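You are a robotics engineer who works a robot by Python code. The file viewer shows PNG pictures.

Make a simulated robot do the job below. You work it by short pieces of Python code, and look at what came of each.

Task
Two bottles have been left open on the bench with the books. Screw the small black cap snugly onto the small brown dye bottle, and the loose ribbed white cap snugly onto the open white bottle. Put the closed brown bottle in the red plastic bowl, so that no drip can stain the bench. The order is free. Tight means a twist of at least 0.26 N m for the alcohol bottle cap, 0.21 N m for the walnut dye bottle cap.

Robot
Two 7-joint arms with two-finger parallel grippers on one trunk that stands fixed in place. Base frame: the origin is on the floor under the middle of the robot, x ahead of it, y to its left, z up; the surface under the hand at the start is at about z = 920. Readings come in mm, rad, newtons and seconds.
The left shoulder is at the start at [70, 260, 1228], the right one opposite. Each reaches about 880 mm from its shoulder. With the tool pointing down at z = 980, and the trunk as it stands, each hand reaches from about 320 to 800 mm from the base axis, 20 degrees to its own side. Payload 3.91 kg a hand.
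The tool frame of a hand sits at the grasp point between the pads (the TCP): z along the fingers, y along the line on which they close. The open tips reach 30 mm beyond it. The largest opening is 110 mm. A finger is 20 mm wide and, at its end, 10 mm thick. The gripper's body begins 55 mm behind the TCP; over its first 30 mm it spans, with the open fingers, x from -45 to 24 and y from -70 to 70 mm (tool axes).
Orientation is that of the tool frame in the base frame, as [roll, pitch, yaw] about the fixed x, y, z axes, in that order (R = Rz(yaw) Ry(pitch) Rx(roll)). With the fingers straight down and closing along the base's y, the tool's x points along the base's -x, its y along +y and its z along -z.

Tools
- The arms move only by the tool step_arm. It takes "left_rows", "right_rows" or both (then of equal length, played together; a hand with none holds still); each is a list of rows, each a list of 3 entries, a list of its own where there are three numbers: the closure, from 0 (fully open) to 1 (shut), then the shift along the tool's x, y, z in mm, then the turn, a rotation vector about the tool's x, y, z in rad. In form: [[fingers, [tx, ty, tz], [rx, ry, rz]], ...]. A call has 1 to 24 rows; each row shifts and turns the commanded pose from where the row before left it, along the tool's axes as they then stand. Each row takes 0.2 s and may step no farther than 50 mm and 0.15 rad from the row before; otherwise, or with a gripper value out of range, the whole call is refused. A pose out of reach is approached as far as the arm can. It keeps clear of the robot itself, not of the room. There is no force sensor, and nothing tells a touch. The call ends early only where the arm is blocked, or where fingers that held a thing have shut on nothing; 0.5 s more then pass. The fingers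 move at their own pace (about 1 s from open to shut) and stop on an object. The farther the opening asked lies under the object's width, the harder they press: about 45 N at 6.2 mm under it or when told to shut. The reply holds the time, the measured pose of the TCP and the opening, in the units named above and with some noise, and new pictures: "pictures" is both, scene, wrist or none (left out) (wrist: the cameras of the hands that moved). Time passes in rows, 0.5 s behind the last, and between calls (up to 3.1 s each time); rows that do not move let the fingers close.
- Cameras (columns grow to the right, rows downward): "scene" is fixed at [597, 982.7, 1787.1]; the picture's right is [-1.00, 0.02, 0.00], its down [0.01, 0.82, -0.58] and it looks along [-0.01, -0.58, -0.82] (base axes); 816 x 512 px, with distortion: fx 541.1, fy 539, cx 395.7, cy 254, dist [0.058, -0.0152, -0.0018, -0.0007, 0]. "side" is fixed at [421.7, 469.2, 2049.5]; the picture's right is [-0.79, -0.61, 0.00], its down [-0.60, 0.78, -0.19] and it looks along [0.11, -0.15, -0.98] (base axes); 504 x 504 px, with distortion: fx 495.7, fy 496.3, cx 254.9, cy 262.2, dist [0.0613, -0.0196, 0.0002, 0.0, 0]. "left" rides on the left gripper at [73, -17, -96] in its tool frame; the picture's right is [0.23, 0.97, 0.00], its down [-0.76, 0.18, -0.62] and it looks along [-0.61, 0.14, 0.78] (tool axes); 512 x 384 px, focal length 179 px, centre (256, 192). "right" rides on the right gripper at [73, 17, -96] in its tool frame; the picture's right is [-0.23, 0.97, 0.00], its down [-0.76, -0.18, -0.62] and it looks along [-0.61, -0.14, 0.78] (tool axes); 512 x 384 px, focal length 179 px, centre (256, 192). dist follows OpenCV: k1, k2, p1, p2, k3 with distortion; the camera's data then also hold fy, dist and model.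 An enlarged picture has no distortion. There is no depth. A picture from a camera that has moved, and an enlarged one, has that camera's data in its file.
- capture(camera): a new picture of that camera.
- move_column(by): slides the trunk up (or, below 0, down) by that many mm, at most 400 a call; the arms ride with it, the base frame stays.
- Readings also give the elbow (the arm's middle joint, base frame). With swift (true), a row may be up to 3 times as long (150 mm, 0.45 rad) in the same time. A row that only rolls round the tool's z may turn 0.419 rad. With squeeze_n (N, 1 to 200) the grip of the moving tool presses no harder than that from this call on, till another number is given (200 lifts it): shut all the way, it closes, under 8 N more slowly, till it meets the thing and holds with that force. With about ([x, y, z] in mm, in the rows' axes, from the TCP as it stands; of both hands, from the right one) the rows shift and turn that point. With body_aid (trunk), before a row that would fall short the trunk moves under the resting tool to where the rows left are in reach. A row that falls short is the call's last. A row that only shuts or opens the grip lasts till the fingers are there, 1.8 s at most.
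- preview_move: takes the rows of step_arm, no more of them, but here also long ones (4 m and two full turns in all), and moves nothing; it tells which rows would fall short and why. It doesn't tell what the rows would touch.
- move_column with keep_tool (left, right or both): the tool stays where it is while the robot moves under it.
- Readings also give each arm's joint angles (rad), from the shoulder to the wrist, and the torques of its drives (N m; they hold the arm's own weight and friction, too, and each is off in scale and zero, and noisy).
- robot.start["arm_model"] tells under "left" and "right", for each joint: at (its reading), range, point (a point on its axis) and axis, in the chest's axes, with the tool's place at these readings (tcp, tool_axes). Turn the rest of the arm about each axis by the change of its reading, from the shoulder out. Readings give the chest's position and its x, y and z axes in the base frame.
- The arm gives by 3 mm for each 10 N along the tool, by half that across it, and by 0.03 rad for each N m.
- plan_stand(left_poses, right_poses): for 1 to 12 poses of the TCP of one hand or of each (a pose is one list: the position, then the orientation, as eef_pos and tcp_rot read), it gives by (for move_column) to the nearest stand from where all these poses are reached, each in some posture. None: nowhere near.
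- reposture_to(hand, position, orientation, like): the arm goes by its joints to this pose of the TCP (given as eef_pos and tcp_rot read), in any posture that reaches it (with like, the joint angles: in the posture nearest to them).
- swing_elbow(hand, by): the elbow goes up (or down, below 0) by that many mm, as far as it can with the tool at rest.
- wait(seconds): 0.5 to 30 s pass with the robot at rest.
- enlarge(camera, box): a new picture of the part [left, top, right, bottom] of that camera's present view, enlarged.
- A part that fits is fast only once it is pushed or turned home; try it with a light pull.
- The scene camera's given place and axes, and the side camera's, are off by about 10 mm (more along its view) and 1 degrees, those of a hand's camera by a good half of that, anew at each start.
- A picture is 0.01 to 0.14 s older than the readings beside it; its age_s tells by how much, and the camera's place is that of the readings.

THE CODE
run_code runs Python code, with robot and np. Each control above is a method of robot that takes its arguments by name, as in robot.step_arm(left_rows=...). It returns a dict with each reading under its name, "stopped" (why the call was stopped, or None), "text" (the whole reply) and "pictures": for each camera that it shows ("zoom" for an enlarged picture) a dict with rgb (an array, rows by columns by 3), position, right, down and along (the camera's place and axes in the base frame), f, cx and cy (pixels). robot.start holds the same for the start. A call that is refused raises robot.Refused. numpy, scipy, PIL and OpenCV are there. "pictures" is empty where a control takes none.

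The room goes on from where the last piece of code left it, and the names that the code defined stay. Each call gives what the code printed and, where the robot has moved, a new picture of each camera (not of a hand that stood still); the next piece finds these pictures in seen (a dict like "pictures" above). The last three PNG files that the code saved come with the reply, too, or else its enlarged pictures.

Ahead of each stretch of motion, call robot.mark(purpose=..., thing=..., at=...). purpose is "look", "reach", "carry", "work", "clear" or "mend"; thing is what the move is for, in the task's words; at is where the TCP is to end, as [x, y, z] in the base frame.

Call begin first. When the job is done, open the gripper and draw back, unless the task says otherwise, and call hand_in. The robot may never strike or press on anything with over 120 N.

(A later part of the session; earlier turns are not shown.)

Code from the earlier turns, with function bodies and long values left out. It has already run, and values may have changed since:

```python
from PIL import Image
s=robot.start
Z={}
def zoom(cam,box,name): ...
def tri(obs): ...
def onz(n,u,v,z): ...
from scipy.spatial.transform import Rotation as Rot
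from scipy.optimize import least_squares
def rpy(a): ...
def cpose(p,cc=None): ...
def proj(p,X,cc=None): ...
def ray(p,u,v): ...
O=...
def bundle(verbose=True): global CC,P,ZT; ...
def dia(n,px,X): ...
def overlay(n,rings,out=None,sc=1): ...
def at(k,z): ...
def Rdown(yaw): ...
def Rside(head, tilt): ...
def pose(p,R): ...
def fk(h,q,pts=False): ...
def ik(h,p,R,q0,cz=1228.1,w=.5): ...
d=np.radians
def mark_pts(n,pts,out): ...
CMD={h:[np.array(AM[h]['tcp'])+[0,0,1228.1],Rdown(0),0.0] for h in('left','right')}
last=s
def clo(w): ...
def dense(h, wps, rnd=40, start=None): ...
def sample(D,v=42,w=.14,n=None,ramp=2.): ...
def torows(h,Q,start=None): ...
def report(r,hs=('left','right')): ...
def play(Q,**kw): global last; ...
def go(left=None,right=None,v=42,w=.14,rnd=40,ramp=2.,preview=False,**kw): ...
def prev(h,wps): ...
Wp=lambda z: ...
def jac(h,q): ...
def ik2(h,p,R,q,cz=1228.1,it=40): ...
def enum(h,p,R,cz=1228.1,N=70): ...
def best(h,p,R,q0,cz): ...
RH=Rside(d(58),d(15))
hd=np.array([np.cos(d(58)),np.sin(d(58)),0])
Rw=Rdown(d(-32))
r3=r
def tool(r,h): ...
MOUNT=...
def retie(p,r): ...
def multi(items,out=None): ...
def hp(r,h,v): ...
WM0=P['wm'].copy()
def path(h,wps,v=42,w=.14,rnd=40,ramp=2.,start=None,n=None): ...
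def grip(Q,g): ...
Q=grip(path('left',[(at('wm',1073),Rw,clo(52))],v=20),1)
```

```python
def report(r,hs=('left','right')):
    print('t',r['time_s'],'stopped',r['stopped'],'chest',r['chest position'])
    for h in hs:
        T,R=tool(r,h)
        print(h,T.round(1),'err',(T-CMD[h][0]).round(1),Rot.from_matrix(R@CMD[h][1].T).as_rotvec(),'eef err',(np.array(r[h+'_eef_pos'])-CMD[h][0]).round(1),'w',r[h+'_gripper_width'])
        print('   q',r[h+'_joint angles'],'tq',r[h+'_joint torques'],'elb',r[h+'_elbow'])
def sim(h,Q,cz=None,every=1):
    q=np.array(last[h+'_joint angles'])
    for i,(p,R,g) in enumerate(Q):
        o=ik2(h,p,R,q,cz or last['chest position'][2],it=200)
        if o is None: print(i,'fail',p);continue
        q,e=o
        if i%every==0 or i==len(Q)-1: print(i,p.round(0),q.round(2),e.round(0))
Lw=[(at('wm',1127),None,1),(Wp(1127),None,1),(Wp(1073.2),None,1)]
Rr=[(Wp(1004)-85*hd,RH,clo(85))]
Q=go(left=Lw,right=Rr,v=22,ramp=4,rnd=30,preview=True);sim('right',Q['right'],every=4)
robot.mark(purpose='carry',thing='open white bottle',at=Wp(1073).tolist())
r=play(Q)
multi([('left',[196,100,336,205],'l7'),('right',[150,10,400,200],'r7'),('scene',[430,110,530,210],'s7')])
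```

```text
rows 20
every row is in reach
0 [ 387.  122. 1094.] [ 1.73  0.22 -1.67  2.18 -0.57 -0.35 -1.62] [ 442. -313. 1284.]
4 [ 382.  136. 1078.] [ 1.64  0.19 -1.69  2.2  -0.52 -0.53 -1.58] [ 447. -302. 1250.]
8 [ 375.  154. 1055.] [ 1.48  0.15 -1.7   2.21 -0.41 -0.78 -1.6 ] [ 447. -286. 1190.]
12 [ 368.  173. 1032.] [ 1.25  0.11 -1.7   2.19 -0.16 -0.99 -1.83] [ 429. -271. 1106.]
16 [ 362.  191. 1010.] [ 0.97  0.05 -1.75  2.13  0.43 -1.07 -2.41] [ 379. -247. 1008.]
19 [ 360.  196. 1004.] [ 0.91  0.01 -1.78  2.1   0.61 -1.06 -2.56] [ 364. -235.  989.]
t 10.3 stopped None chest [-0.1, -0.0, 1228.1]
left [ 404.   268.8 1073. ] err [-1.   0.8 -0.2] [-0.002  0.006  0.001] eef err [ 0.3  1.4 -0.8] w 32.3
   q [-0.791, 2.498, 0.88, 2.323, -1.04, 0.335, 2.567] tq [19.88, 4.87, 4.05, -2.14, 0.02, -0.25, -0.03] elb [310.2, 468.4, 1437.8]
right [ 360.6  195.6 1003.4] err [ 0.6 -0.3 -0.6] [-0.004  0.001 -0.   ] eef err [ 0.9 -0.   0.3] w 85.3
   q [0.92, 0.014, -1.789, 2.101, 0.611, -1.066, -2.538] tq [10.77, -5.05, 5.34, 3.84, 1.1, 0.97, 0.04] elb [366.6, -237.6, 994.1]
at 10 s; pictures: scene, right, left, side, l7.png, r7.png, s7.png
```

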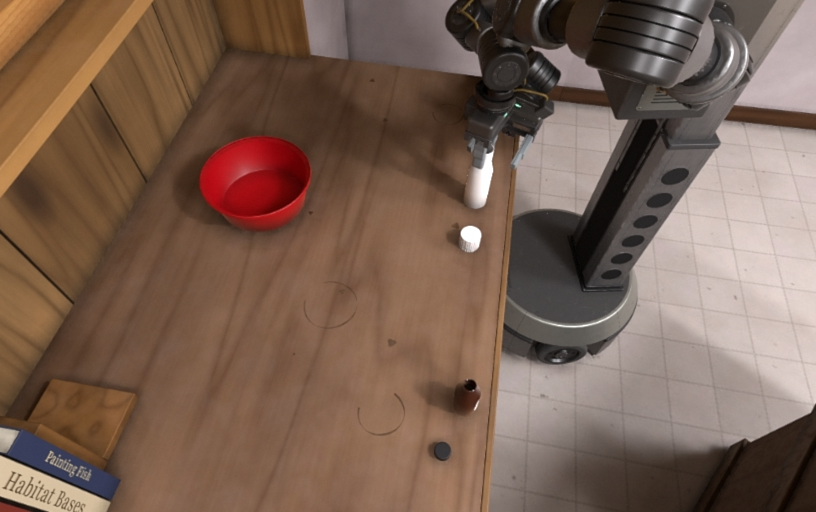

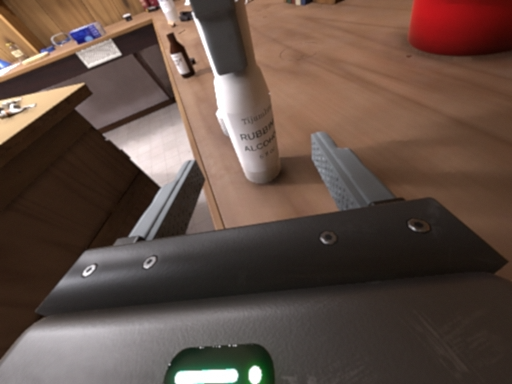

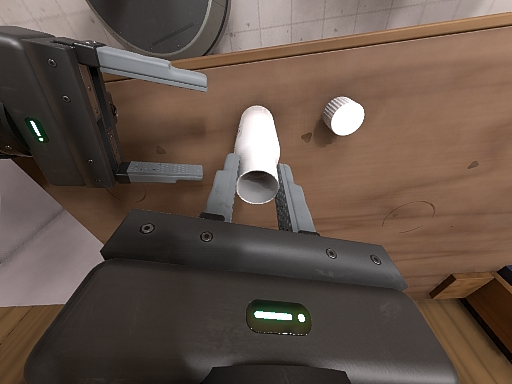

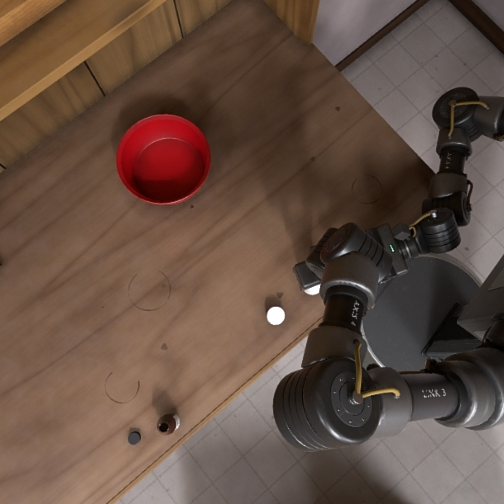

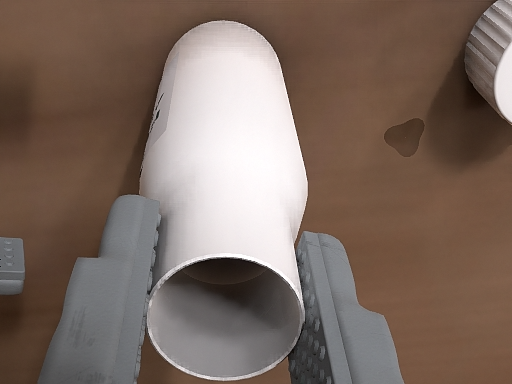

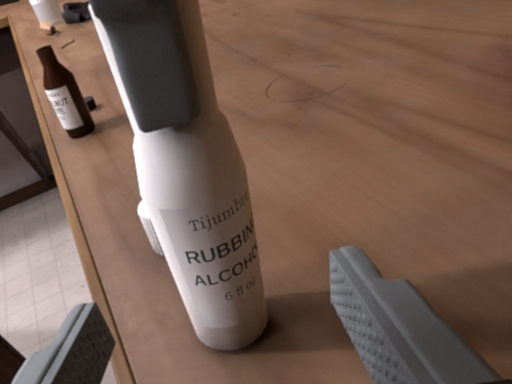

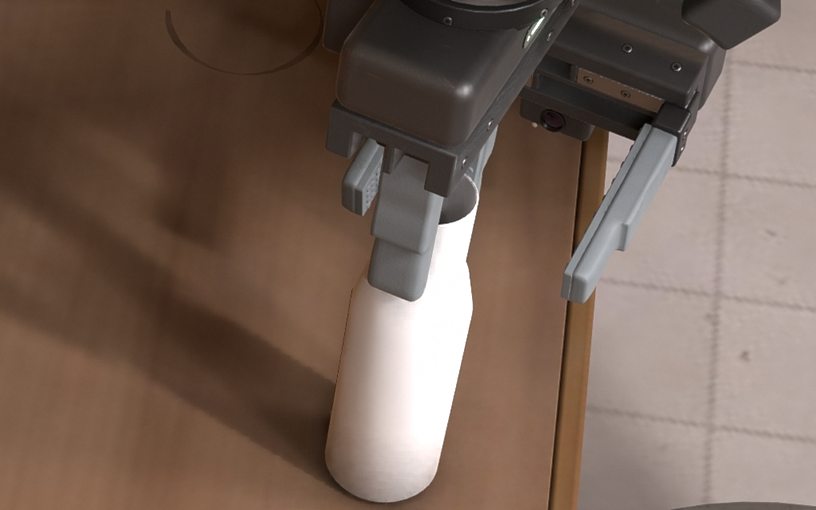

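```python
W1=np.array([404.4,268.7])
rings=[([*W1,1070.4],16.3),([*W1,ZT+4],22.5),([*W1,1018],22.5),([*W1,980],22.5)]
overlay('l7',rings,'a.png',2);overlay('r7',rings,'b.png',2);overlay('s7',rings,'c.png')
print(proj(Z['l7'],P['t_1']),onz('l7',225.5,317,1070.4))
```

```text
[408.745 141.353] [ 402.811  269.335 1070.4  ]
at 10 s; pictures: a.png, b.png, c.png
```

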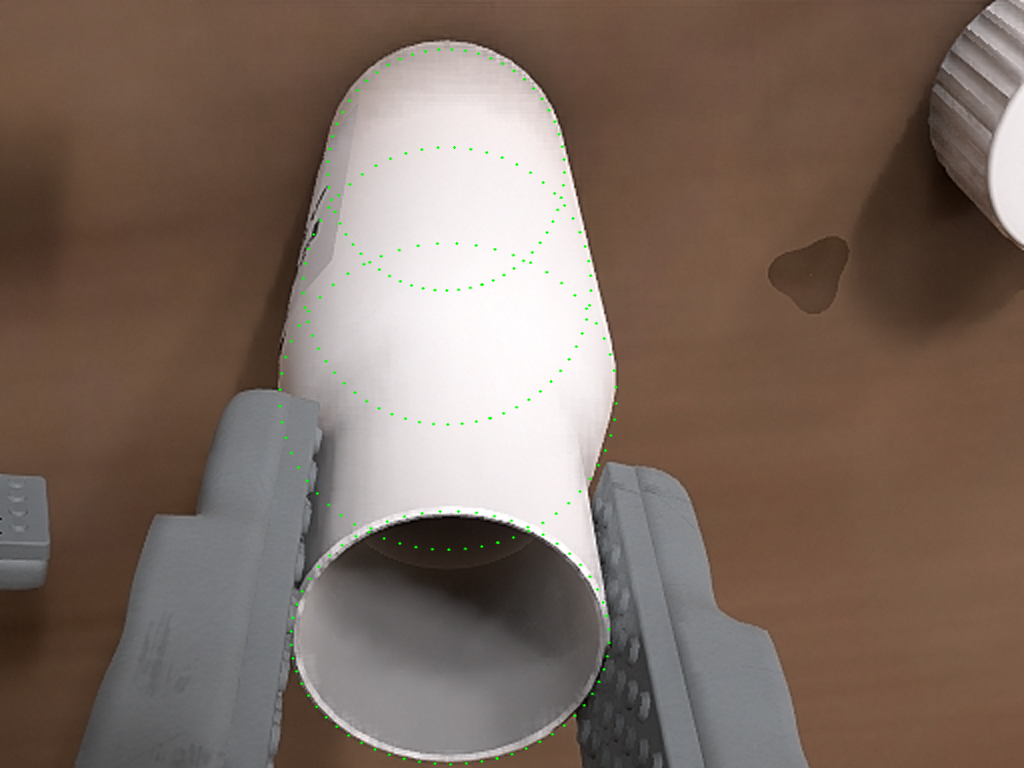

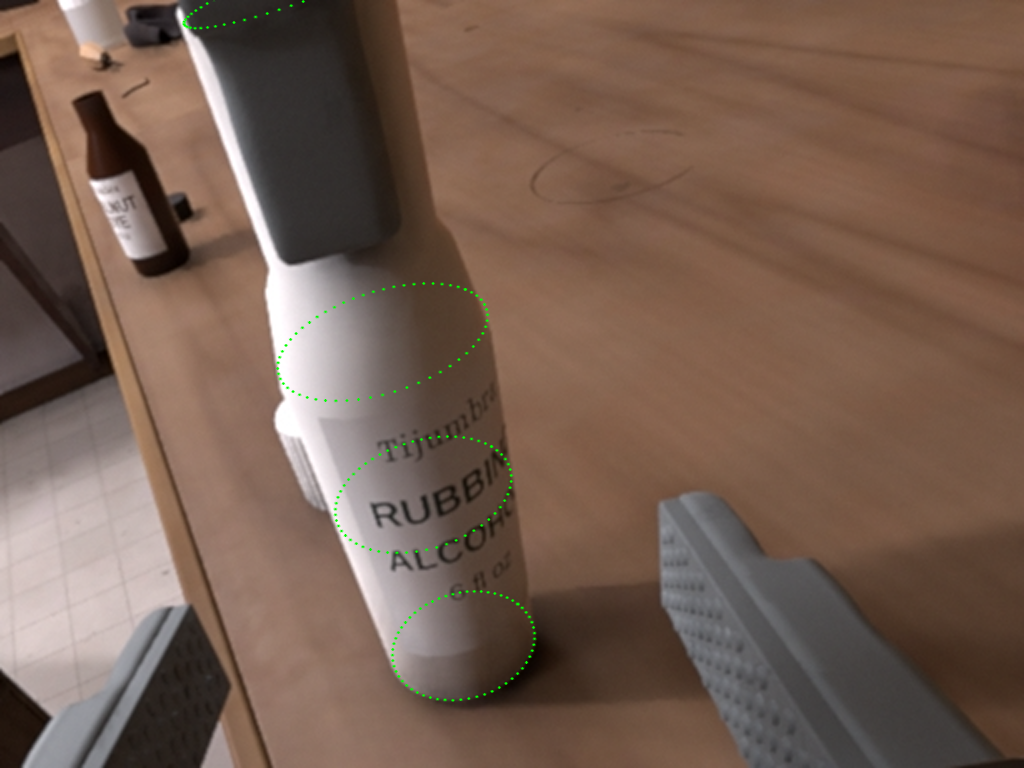

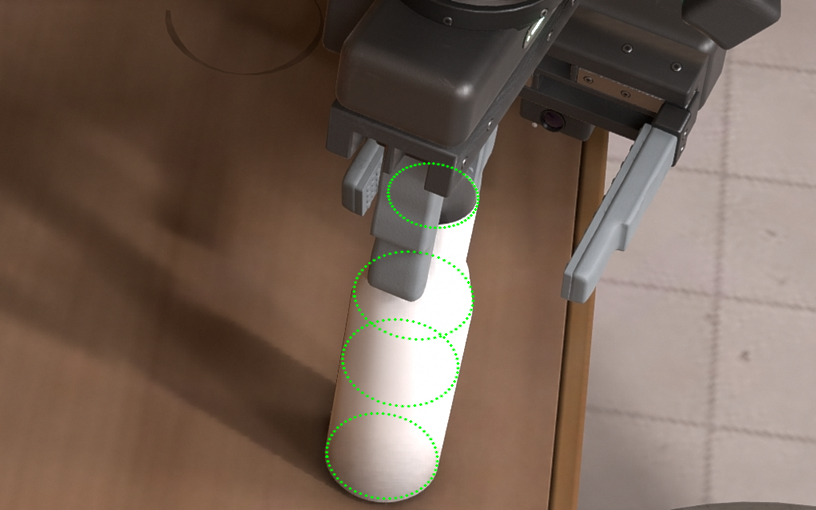

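```python
W=np.array([404.4,268.9])
def hold(h,n,g=None): return [(CMD[h][0],CMD[h][1],CMD[h][2] if g is None else g)]*n
robot.mark(purpose='clear',thing='open white bottle',at=Wp(1120).tolist())
r=play({'left':hold('left',1,clo(64))})
pr=Wp(983)-5*hd
robot.mark(purpose='reach',thing='open white bottle',at=pr.tolist())
QL=path('left',[(Wp(1120),None,None)],n=6);QR=path('right',[(pr,RH,clo(64))],n=6)
r=play({'left':grip(QL,clo(64)),'right':grip(QR,1)},squeeze_n=35)
multi([('left',[206,95,326,185],'l8'),('right',[150,0,400,200],'r8'),('scene',[430,110,530,210],'s8')])
rings=[([*W,1070.4],16.3),([*W,ZT+4],22.5),([*W,1018],22.5)]
overlay('l8',rings,'a.png',2);overlay('r8',rings,'b.png',2);overlay('s8',rings,'c.png');
```

```text
t 11.1 stopped None chest [-0.1, -0.1, 1228.1]
left [ 405.1  268.7 1073.2] err [ 0.1  0.7 -0. ] [-0.002  0.003  0.002] eef err [ 0.6  1.6 -1.1] w 63.6
   q [-0.791, 2.498, 0.88, 2.321, -1.04, 0.333, 2.566] tq [19.82, 4.26, 3.92, -2.19, -0.05, -0.19, -0.05] elb [310.2, 468.4, 1437.8]
t 14.0 stopped None chest [-0.2, -0.1, 1227.7]
left [ 404.3  268.9 1119.9] err [-0.1 -0.  -0.1] [-0.002  0.003  0.002] eef err [-0.6  0.6 -0.3] w 63.6
   q [-0.682, 2.491, 0.916, 2.292, -1.082, 0.478, 2.543] tq [18.61, 5.21, 4.06, -2.83, -0.05, -0.2, -0.04] elb [284.0, 467.5, 1461.5]
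right [402.1 264.9 982.2] err [ 0.3  0.3 -0.8] [-0.    -0.001 -0.001] eef err [-0.4  1.2 -0.4] w 45.1
   q [0.934, -0.103, -1.698, 1.791, 0.321, -0.916, -2.276] tq [12.24, -6.0, 6.3, 3.28, 1.42, 0.65, 0.16] elb [365.4, -191.4, 1002.8]
at 14 s; pictures: scene, right, left, side, a.png, b.png, c.png
```

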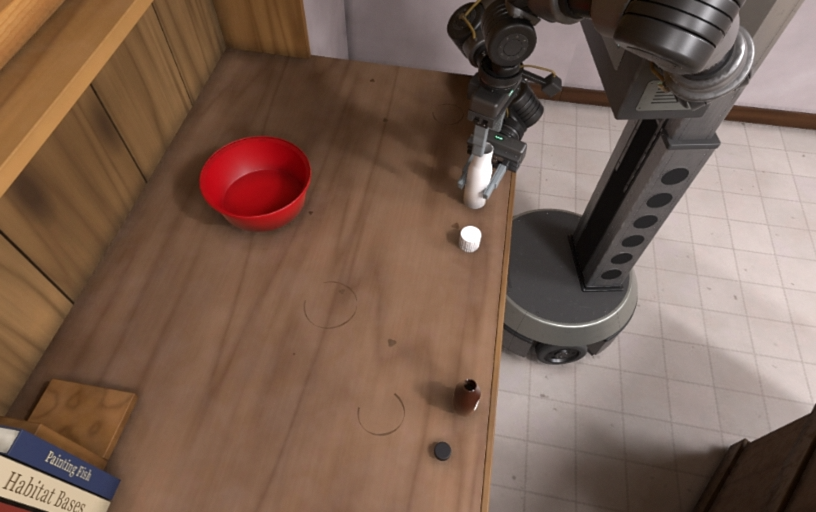

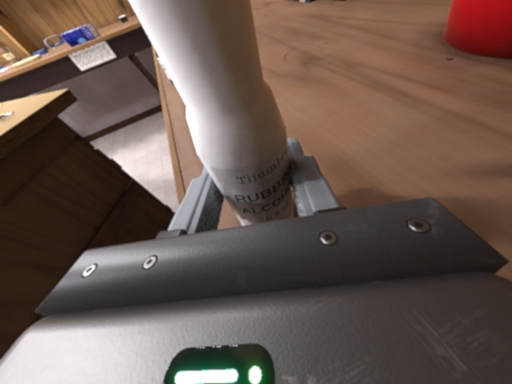

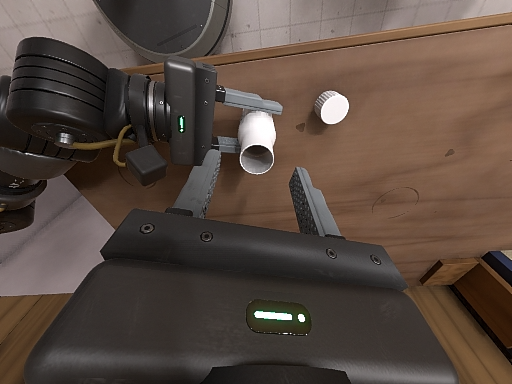

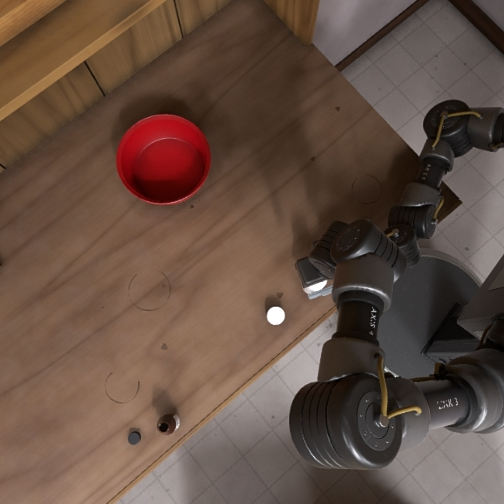

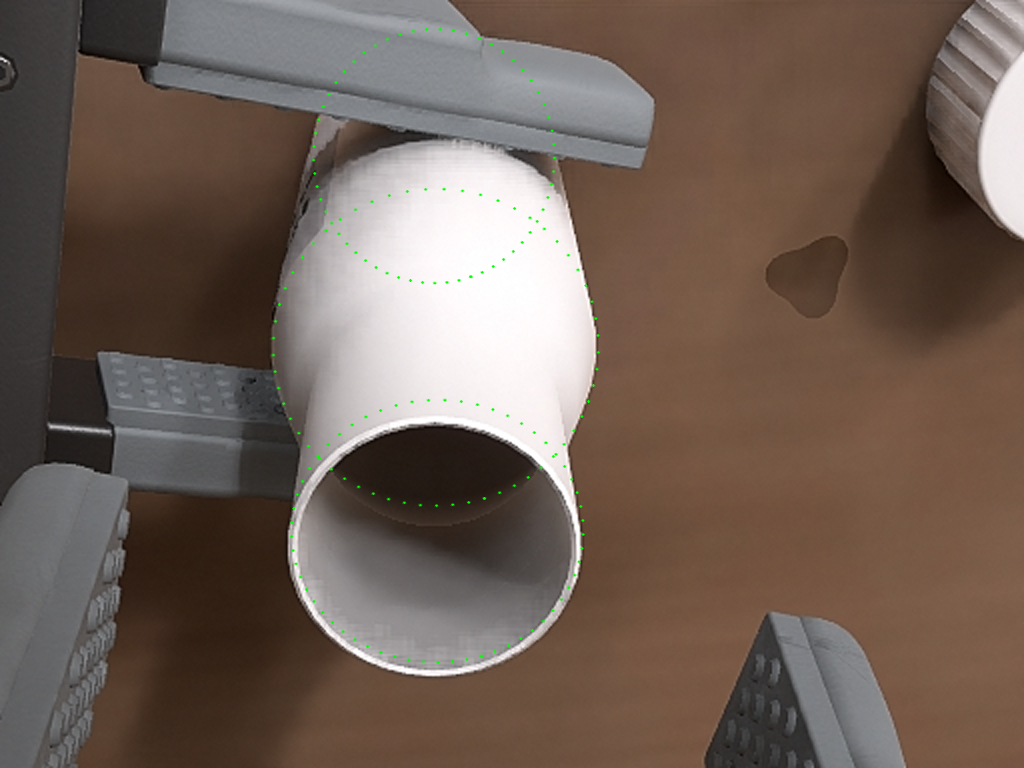

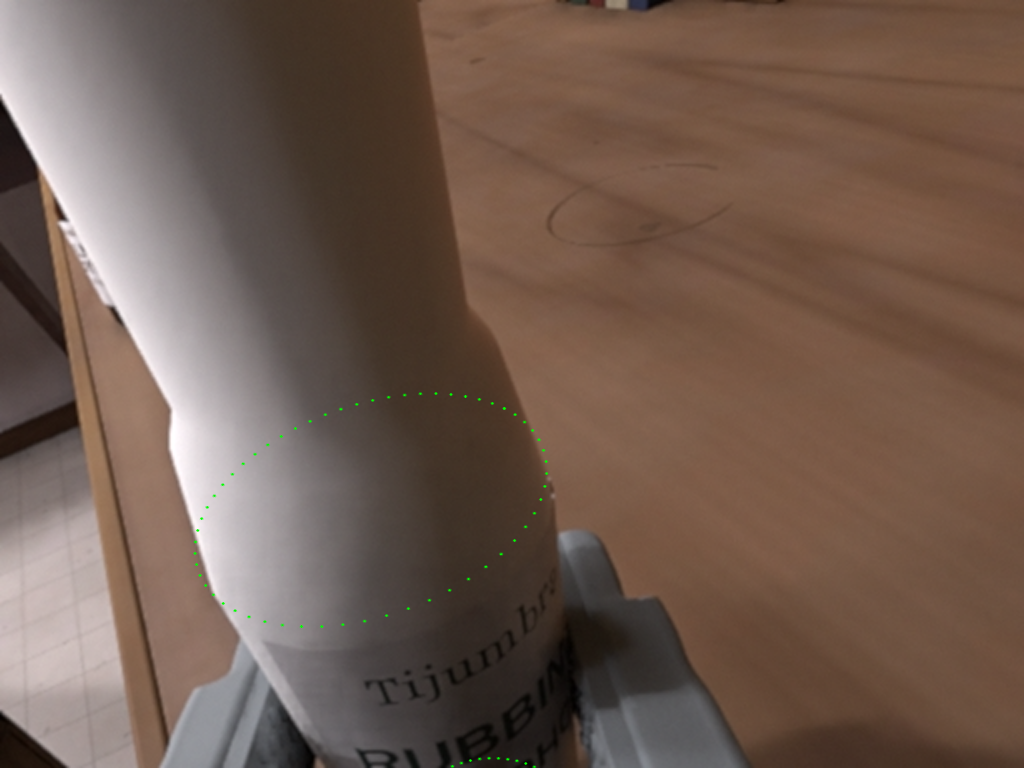

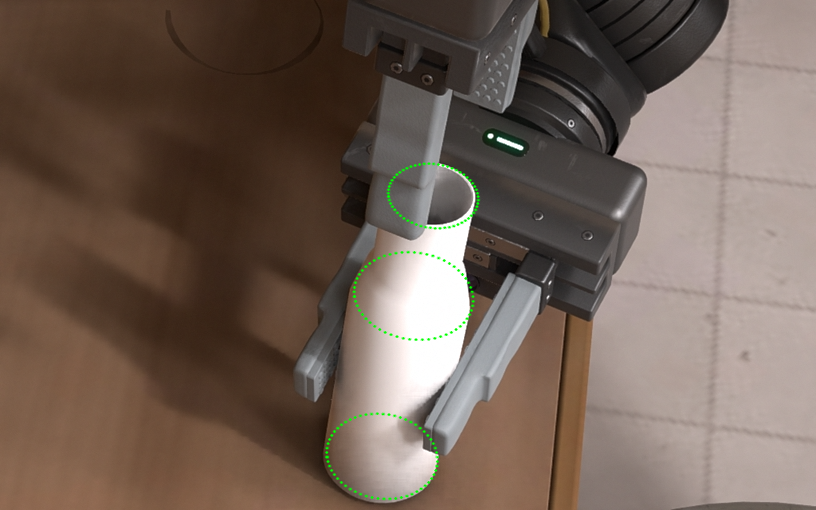

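```python
def fitbox(n,ext,c0,r0,fix='z'):
    t=np.linspace(0,2*np.pi,720);E=np.stack([np.cos(t),np.sin(t),0*t],1)
    def un(x): return (np.array([x[0],x[1],c0[2]]),x[2]) if fix=='z' else (np.array(x),r0)
    def f(x):
        c,r=un(x);q=proj(Z[n],c+r*E);e=[q[:,0].min(),q[:,1].min(),q[:,0].max(),q[:,1].max()]
        return [a-b for a,b in zip(e,ext) if b is not None]
    o=least_squares(f,[c0[0],c0[1],r0 if fix=='z' else c0[2]]);c,r=un(o.x)
    msg=''
    if 'tool' in Z[n]: T,R=Z[n]['tool'];msg=R.T@(c-T)
    print(n,'c',c,'r',round(r,2),'res',o.fun,'in tool',msg);return c
fitbox('l6',[171,167,356,317],WM0,16.3);fitbox('l6',[171,167,356,317],WM0,16.3,'r')
fitbox('l3',[204,106,316,205],WM0,16.3);fitbox('l3',[204,106,316,205],WM0,16.3,'r')
M=fitbox('l8',[144.5,207.5,290.5,338.5],Wp(1070.4),16.3);fitbox('l8',[144.5,207.5,290.5,338.5],Wp(1070.4),16.3,'r')
Rc=Rdown(d(-15))
robot.mark(purpose='reach',thing='ribbed white cap',at=at('wc',957))
r=go(left=[(at('wc',1120),Rc,clo(66)),(at('wc',1000),None,None)],rnd=25,v=36,squeeze_n=25)
multi([('left',[206,105,326,195],'l9'),('scene',[425,190,515,270],'s9')])
rings=[(P['wc'],19.6),(at('wc',ZT),19.6)]
overlay('l9',rings,'a.png',2);overlay('s9',rings,'c.png');
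```

```text
l6 c [ 422.887  510.623 1070.386] r 16.32 res [-0.669  0.781  0.668 -0.91 ] in tool [0.116 0.212 2.497]
l6 c [ 422.786  510.656 1070.525] r 16.3 res [-0.669  0.781  0.668 -0.91 ] in tool [0.22  0.185 2.358]
l3 c [ 423.741  509.868 1070.386] r 16.52 res [ 0.229 -0.242 -0.229  0.273] in tool [-0.723  0.353 47.824]
l3 c [ 422.665  510.218 1072.443] r 16.3 res [ 0.229 -0.242 -0.229  0.273] in tool [ 0.37   0.079 45.765]
l8 c [ 406.085  268.045 1070.4  ] r 16.46 res [-0.142  0.15   0.142 -0.169] in tool [-2.033  0.413 49.506]
l8 c [ 405.328  268.296 1071.86 ] r 16.3 res [-0.142  0.15   0.142 -0.169] in tool [-1.255  0.221 48.048]
rows 9
t 16.4 stopped None chest [-1.2, -1.4, 1228.9]
left [ 427.6  379.4 1000.2] err [-0.2  1.   0.2] [-0.002  0.001 -0.001] eef err [-0.1  0.9 -0.3] w 66.5
   q [-0.901, 2.26, 0.695, 2.157, -1.079, 0.168, 2.442] tq [19.54, 7.47, 4.56, -1.37, -0.01, -0.26, -0.01] elb [286.5, 538.3, 1368.7]
at 16 s; pictures: scene, left, side, s9.png, a.png, c.png
```

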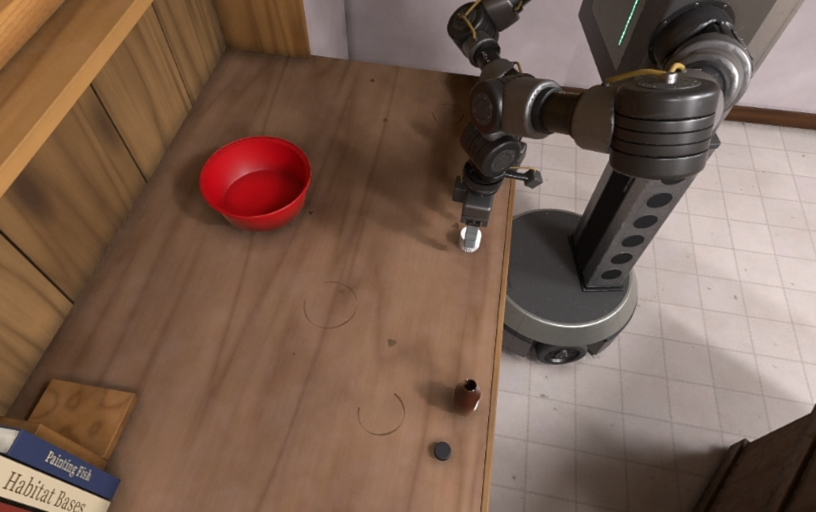

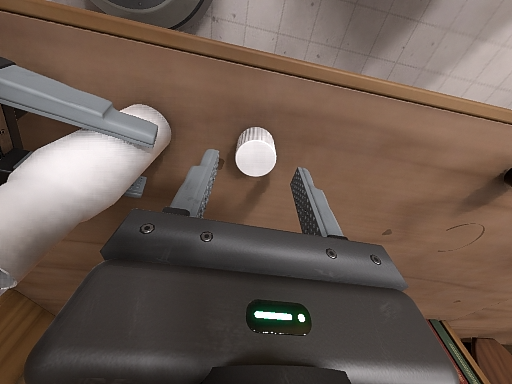

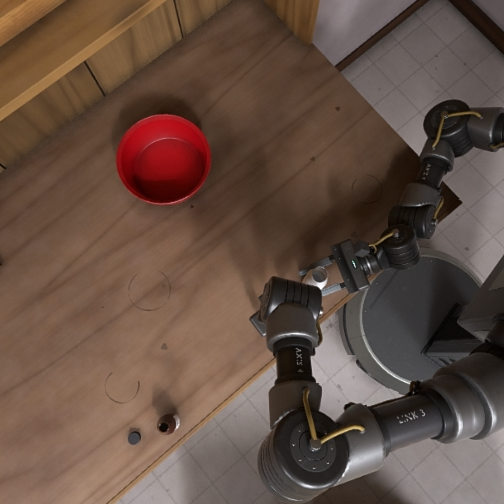

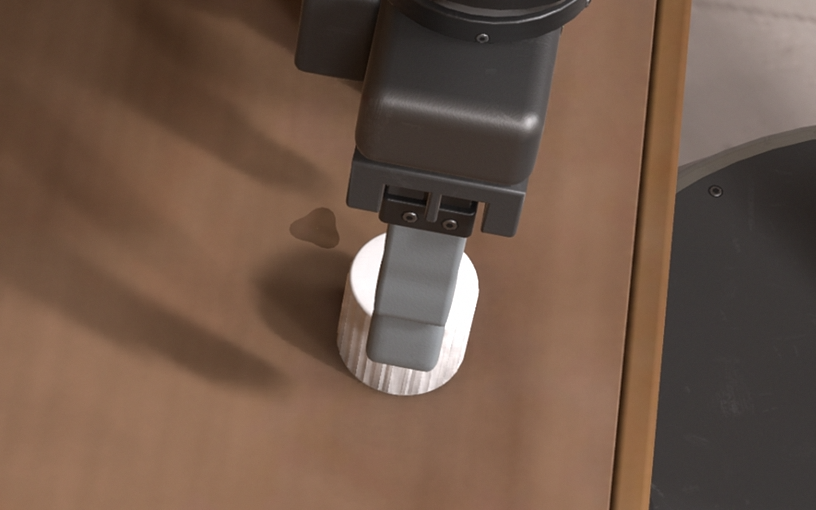

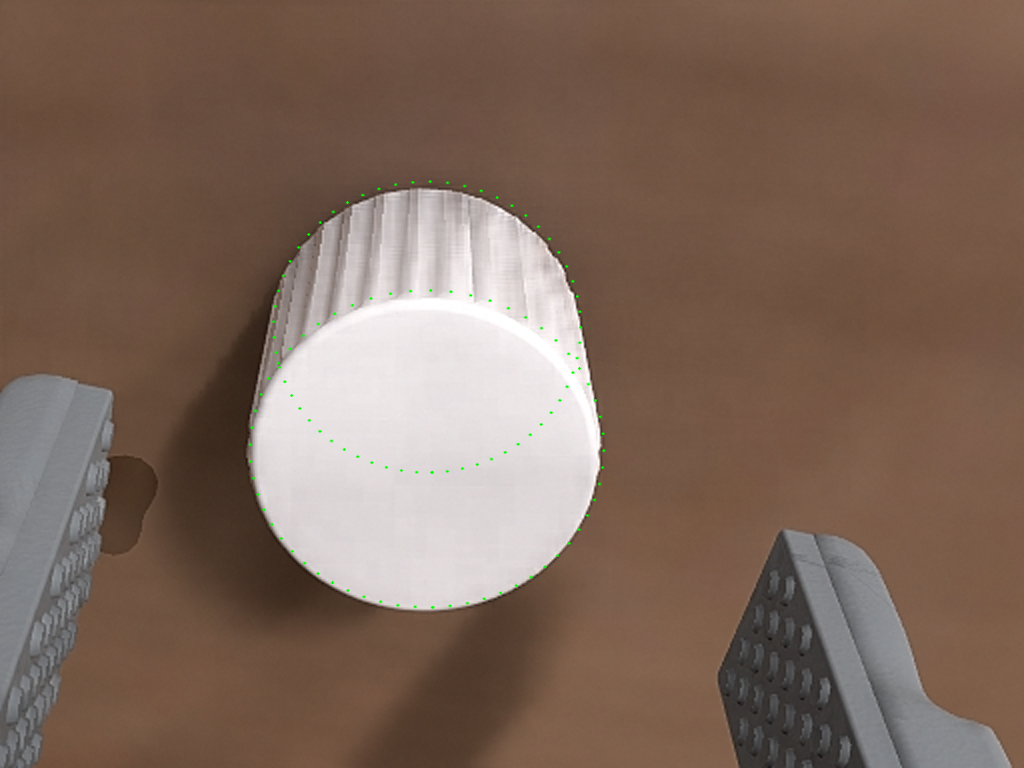

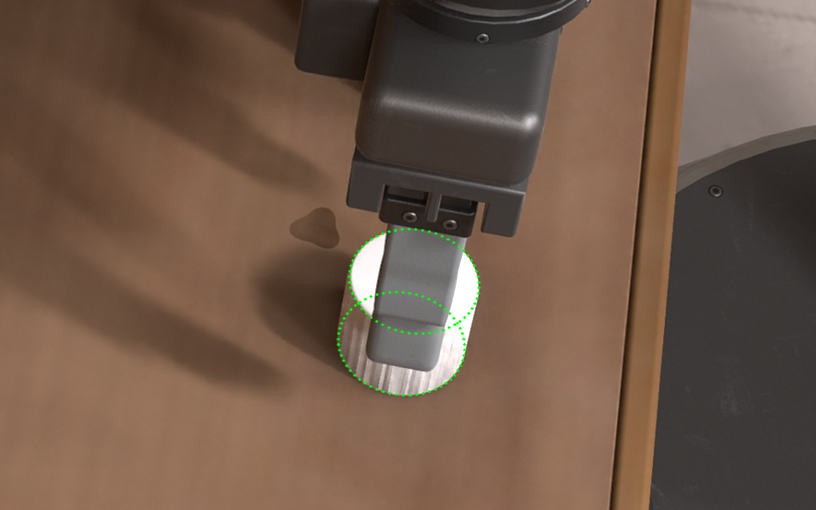

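```python
print(last['text'])
multi([('side',[275,235,359,319],'d9')])
overlay('d9',[(M,16.3)],'a.png',2);
fitbox('l9',[125,148.5,300.5,305.5],P['wc'],19.6)
T,R=tool(last,'left');print(R.T@(M-T))
```

```text
time_s: 16.4
left_eef_pos: [427.7, 379.3, 999.7]
left_tcp_rot: [-3.138, 0.001, 2.881]
left_gripper_width: 66.5
left_joint angles: [-0.901, 2.26, 0.695, 2.157, -1.079, 0.168, 2.442]
left_joint torques: [19.54, 7.47, 4.56, -1.37, -0.01, -0.26, -0.01]
left_elbow: [286.5, 538.3, 1368.7]
right_eef_pos: [401.5, 266.1, 982.6]
right_tcp_rot: [3.14, -1.311, 1.012]
right_gripper_width: 45.1
right_joint angles: [0.934, -0.103, -1.7, 1.789, 0.325, -0.913, -2.278]
right_joint torques: [11.99, -6.1, 6.16, 3.39, 1.28, 0.48, 0.15]
right_elbow: [370.1, -191.4, 1002.0]
left joints allow a turn about the tool's z of: [5.411, -0.524]
trunk travel left (down, up): [-738.0, 202.0]
chest position: [-1.2, -1.4, 1228.9]
chest axes: [[1.0, 0.0001, -0.0001], [-0.0001, 1.0, -0.0002], [0.0001, 0.0002, 1.0]]
l9 c [428.434 378.184 952.195] r 19.51 res [-0.009  0.01   0.009 -0.011] in tool [-1.093 -0.901 48.007]
[  -8.078 -113.305  -69.971]
at 16 s; pictures: d9.png, a.png
```

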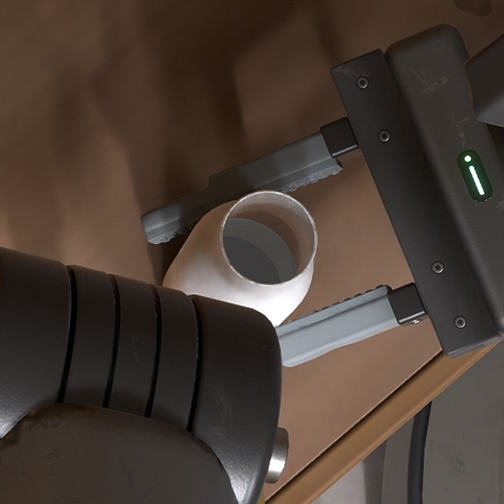

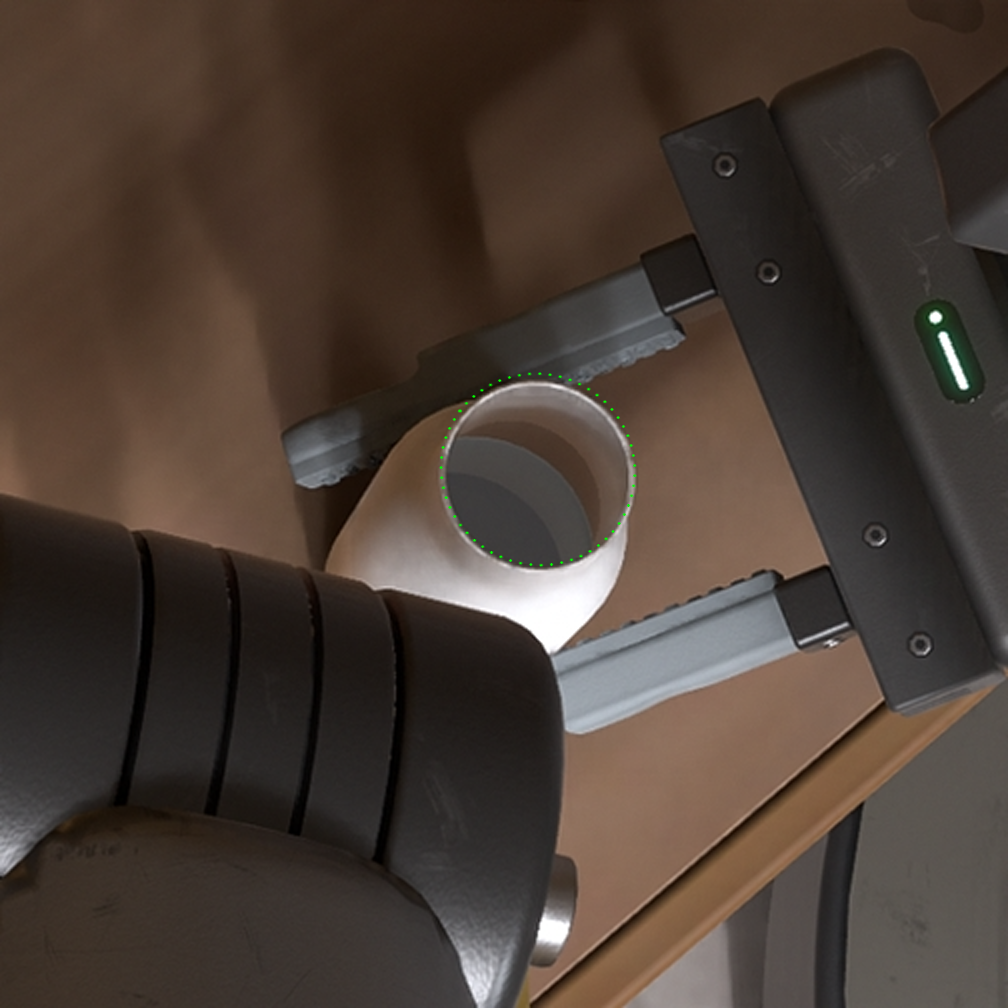

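```python
CZ=1228.1
def tool(r,h):
    T,R=fk(h,r[h+'_joint angles']);U,_,Vt=np.linalg.svd(R);cz=r['chest position'][2]
    return T+[0,0,CZ if abs(cz-CZ)<2 else cz],U@Vt
W=np.array([405.6,268.5]);C=np.array([428.3,378.1,957])
r=play({'left':grip(path('left',[(C,None,clo(56))],v=20),1)},squeeze_n=16)
multi([('left',[196,130,326,228],'l10'),('scene',[425,190,515,270],'s10')])
rings=[([*C[:2],952.2],19.6),([*C[:2],ZT],19.6)]
overlay('l10',rings,'a.png',2);
```

```text
t 19.6 stopped None chest [-1.2, -1.5, 1228.9]
left [427.6 379.5 956. ] err [-0.7  1.4 -1. ] [-0.004  0.007 -0.   ] eef err [0.6 1.6 0. ] w 37.8
   q [-1.012, 2.272, 0.668, 2.128, -1.007, 0.079, 2.426] tq [20.77, 5.56, 4.3, -1.07, -0.08, -0.17, -0.08] elb [304.8, 536.2, 1343.1]
at 20 s; pictures: scene, left, side, l10.png, s10.png, a.png
```

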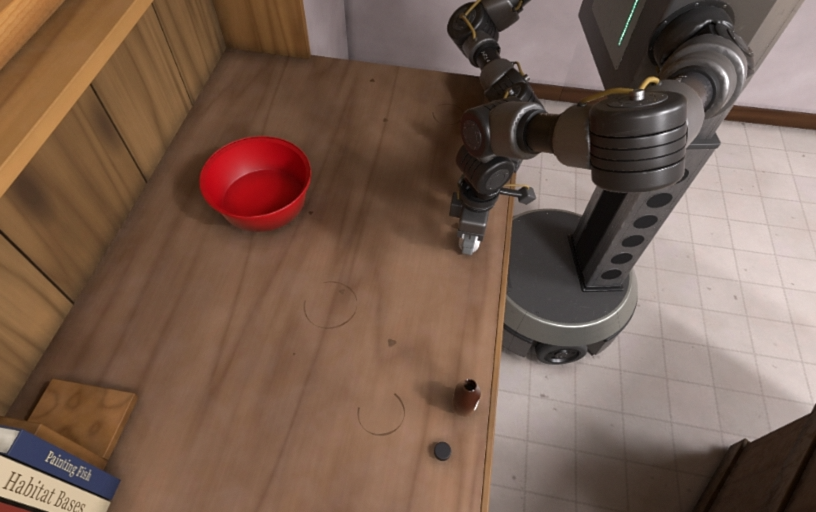

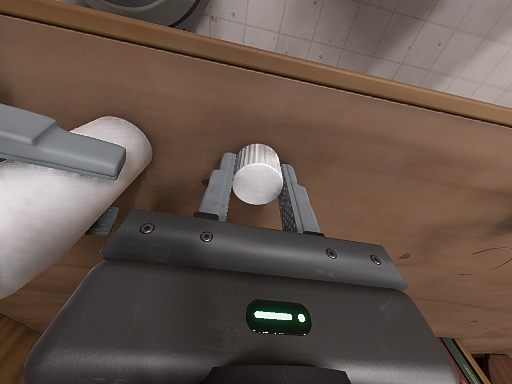

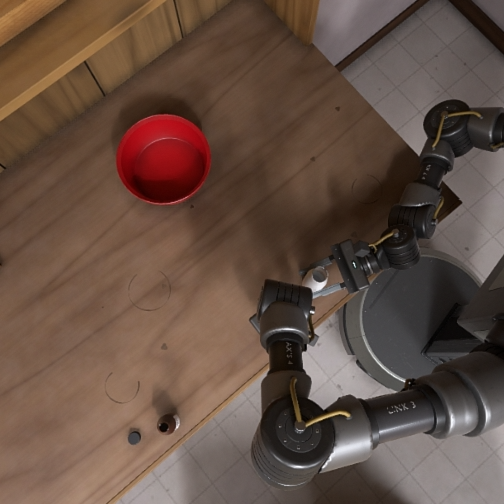

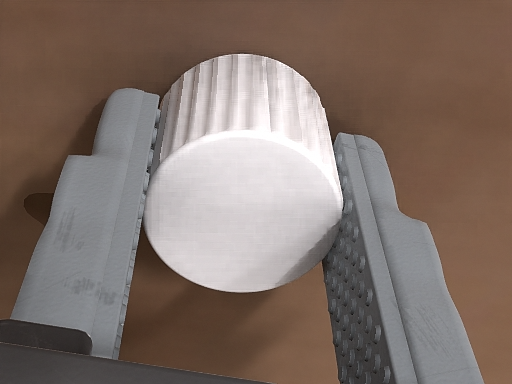

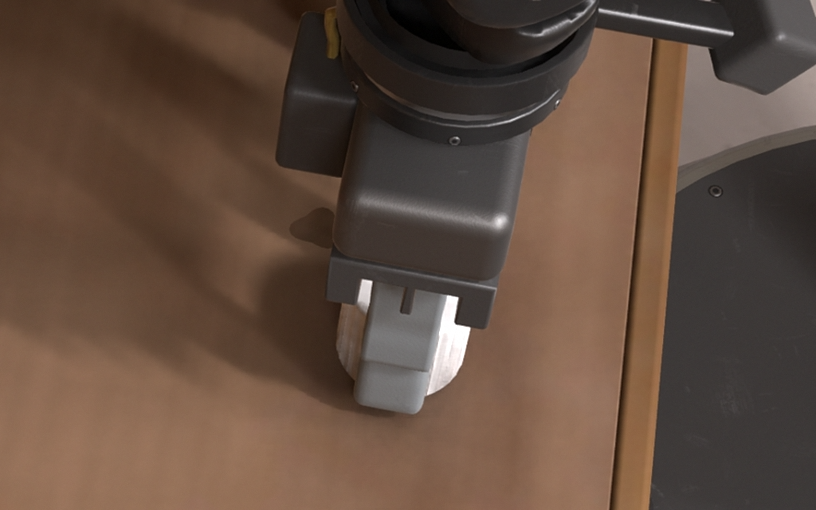

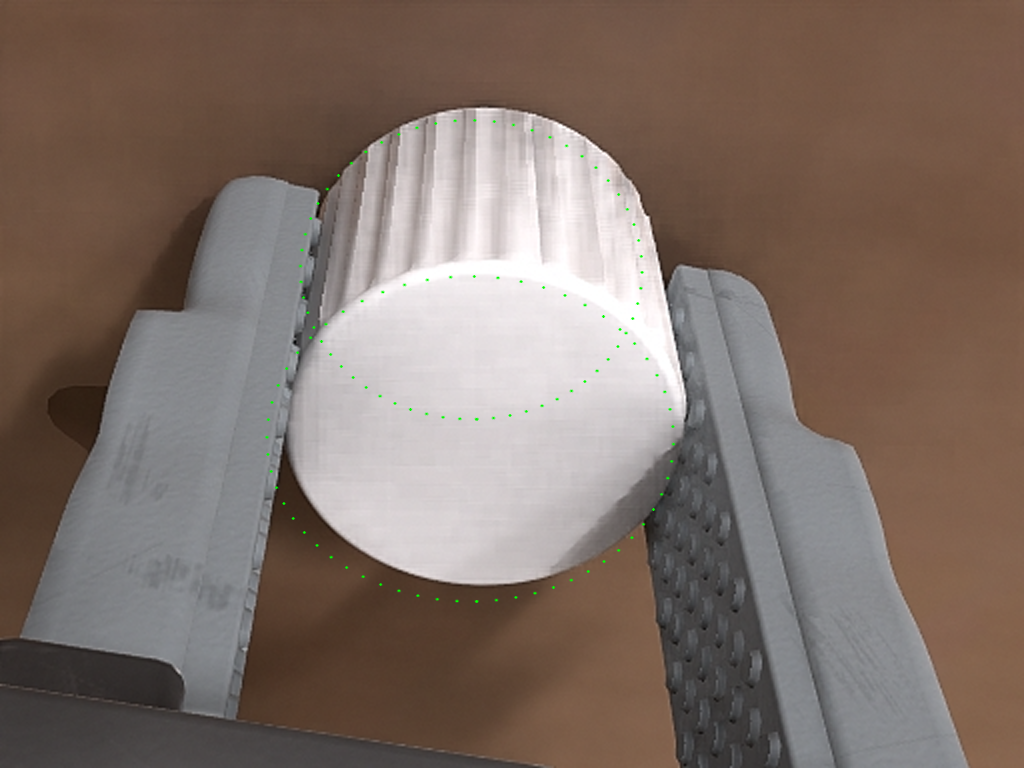

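```python
fitbox('l10',[144,129.5,343,292.5],P['wc'],19.5);fitbox('l10',[144,129.5,343,292.5],P['wc'],19.4,'r')
Rc=Rdown(d(-13))
robot.mark(purpose='carry',thing='ribbed white cap',at=Wp(1080).tolist())
r=go(left=[([*C[:2],1128],None,1),(Wp(1128),Rc,1),(Wp(1115),None,1)],rnd=18,v=34)
multi([('left',[206,115,316,213],'l11'),('scene',[440,110,530,190],'s11'),('right',[90,0,290,150],'r11')])
```

```text
l10 c [426.27  379.764 952.195] r 19.12 res [-0.592  0.673  0.591 -0.805] in tool [ 1.303 -0.022  3.838]
l10 c [427.463 379.74  950.587] r 19.4 res [-0.592  0.673  0.591 -0.805] in tool [0.136 0.273 5.438]
rows 11
t 22.3 stopped None chest [-0.0, 1.0, 1229.0]
left [ 405.2  269.  1114.1] err [-0.4  0.5 -0.9] [-0.003  0.005 -0.002] eef err [ 0.1  0.7 -0.7] w 37.8
   q [-0.696, 2.492, 0.909, 2.293, -1.075, 0.461, 2.871] tq [19.22, 4.67, 3.99, -2.5, 0.03, -0.19, -0.12] elb [285.8, 469.5, 1456.3]
at 22 s; pictures: scene, left, side, l11.png, s11.png, r11.png
```

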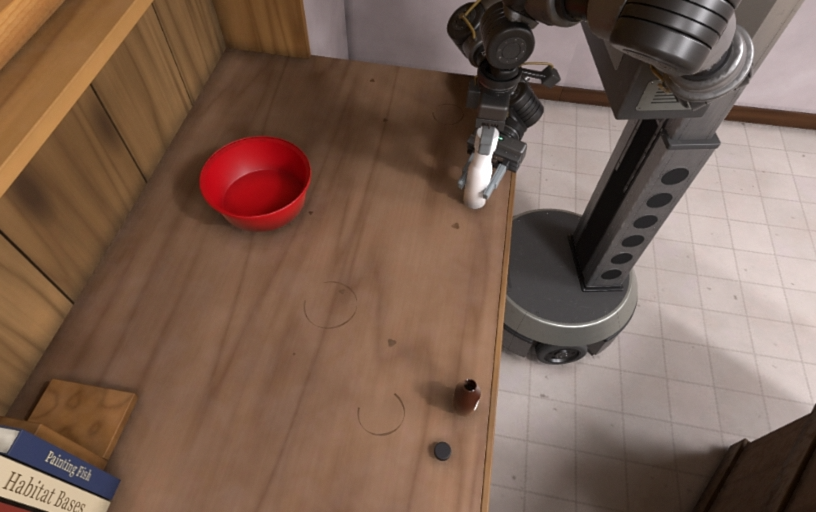

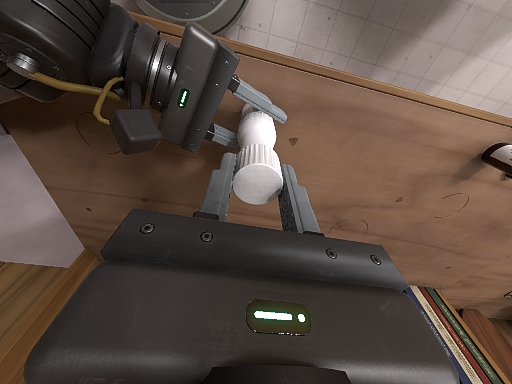

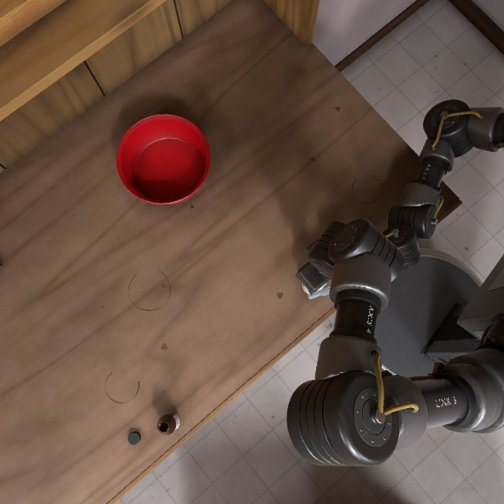

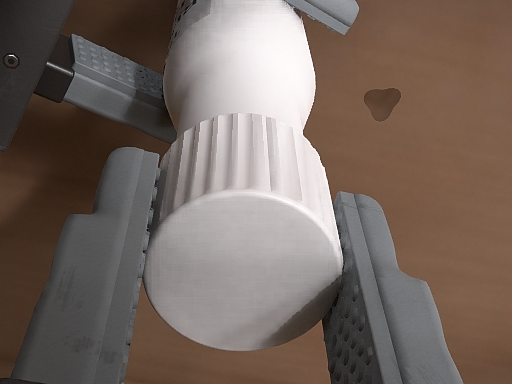

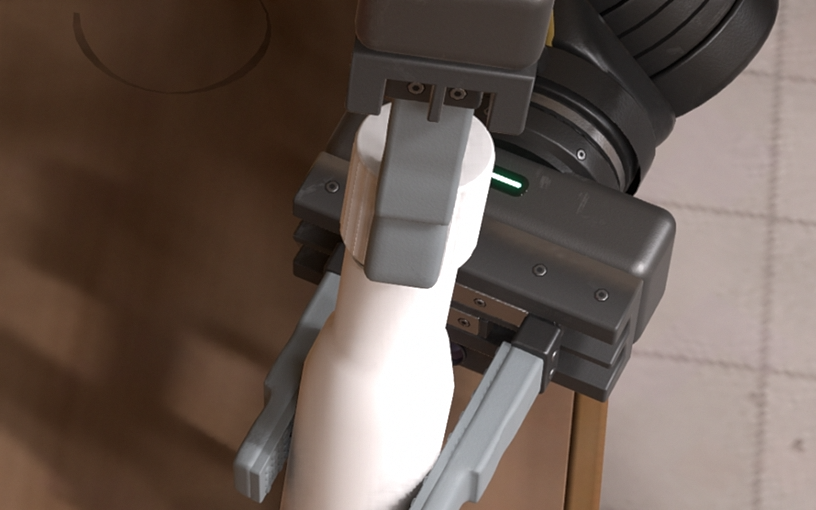

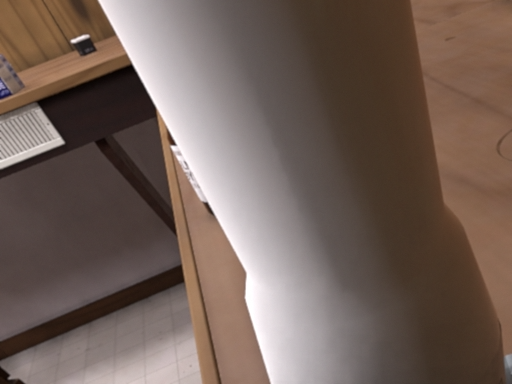

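```python
rings=[(Wp(1070.4),16.3),(Wp(1042),16.3),(Wp(1020),22.5),(hp(last,'left',[.7,0,4.5]),19.5),(hp(last,'left',[.7,0,37]),19.5)]
overlay('l11',rings,'a.png',2);overlay('s11',rings,'b.png',2);overlay('r11',[(Wp(1070.4),16.3),(Wp(1055),16.3),(Wp(1042),16.3)],'c.png',2);
```

```text
at 22 s; pictures: a.png, b.png, c.png
```

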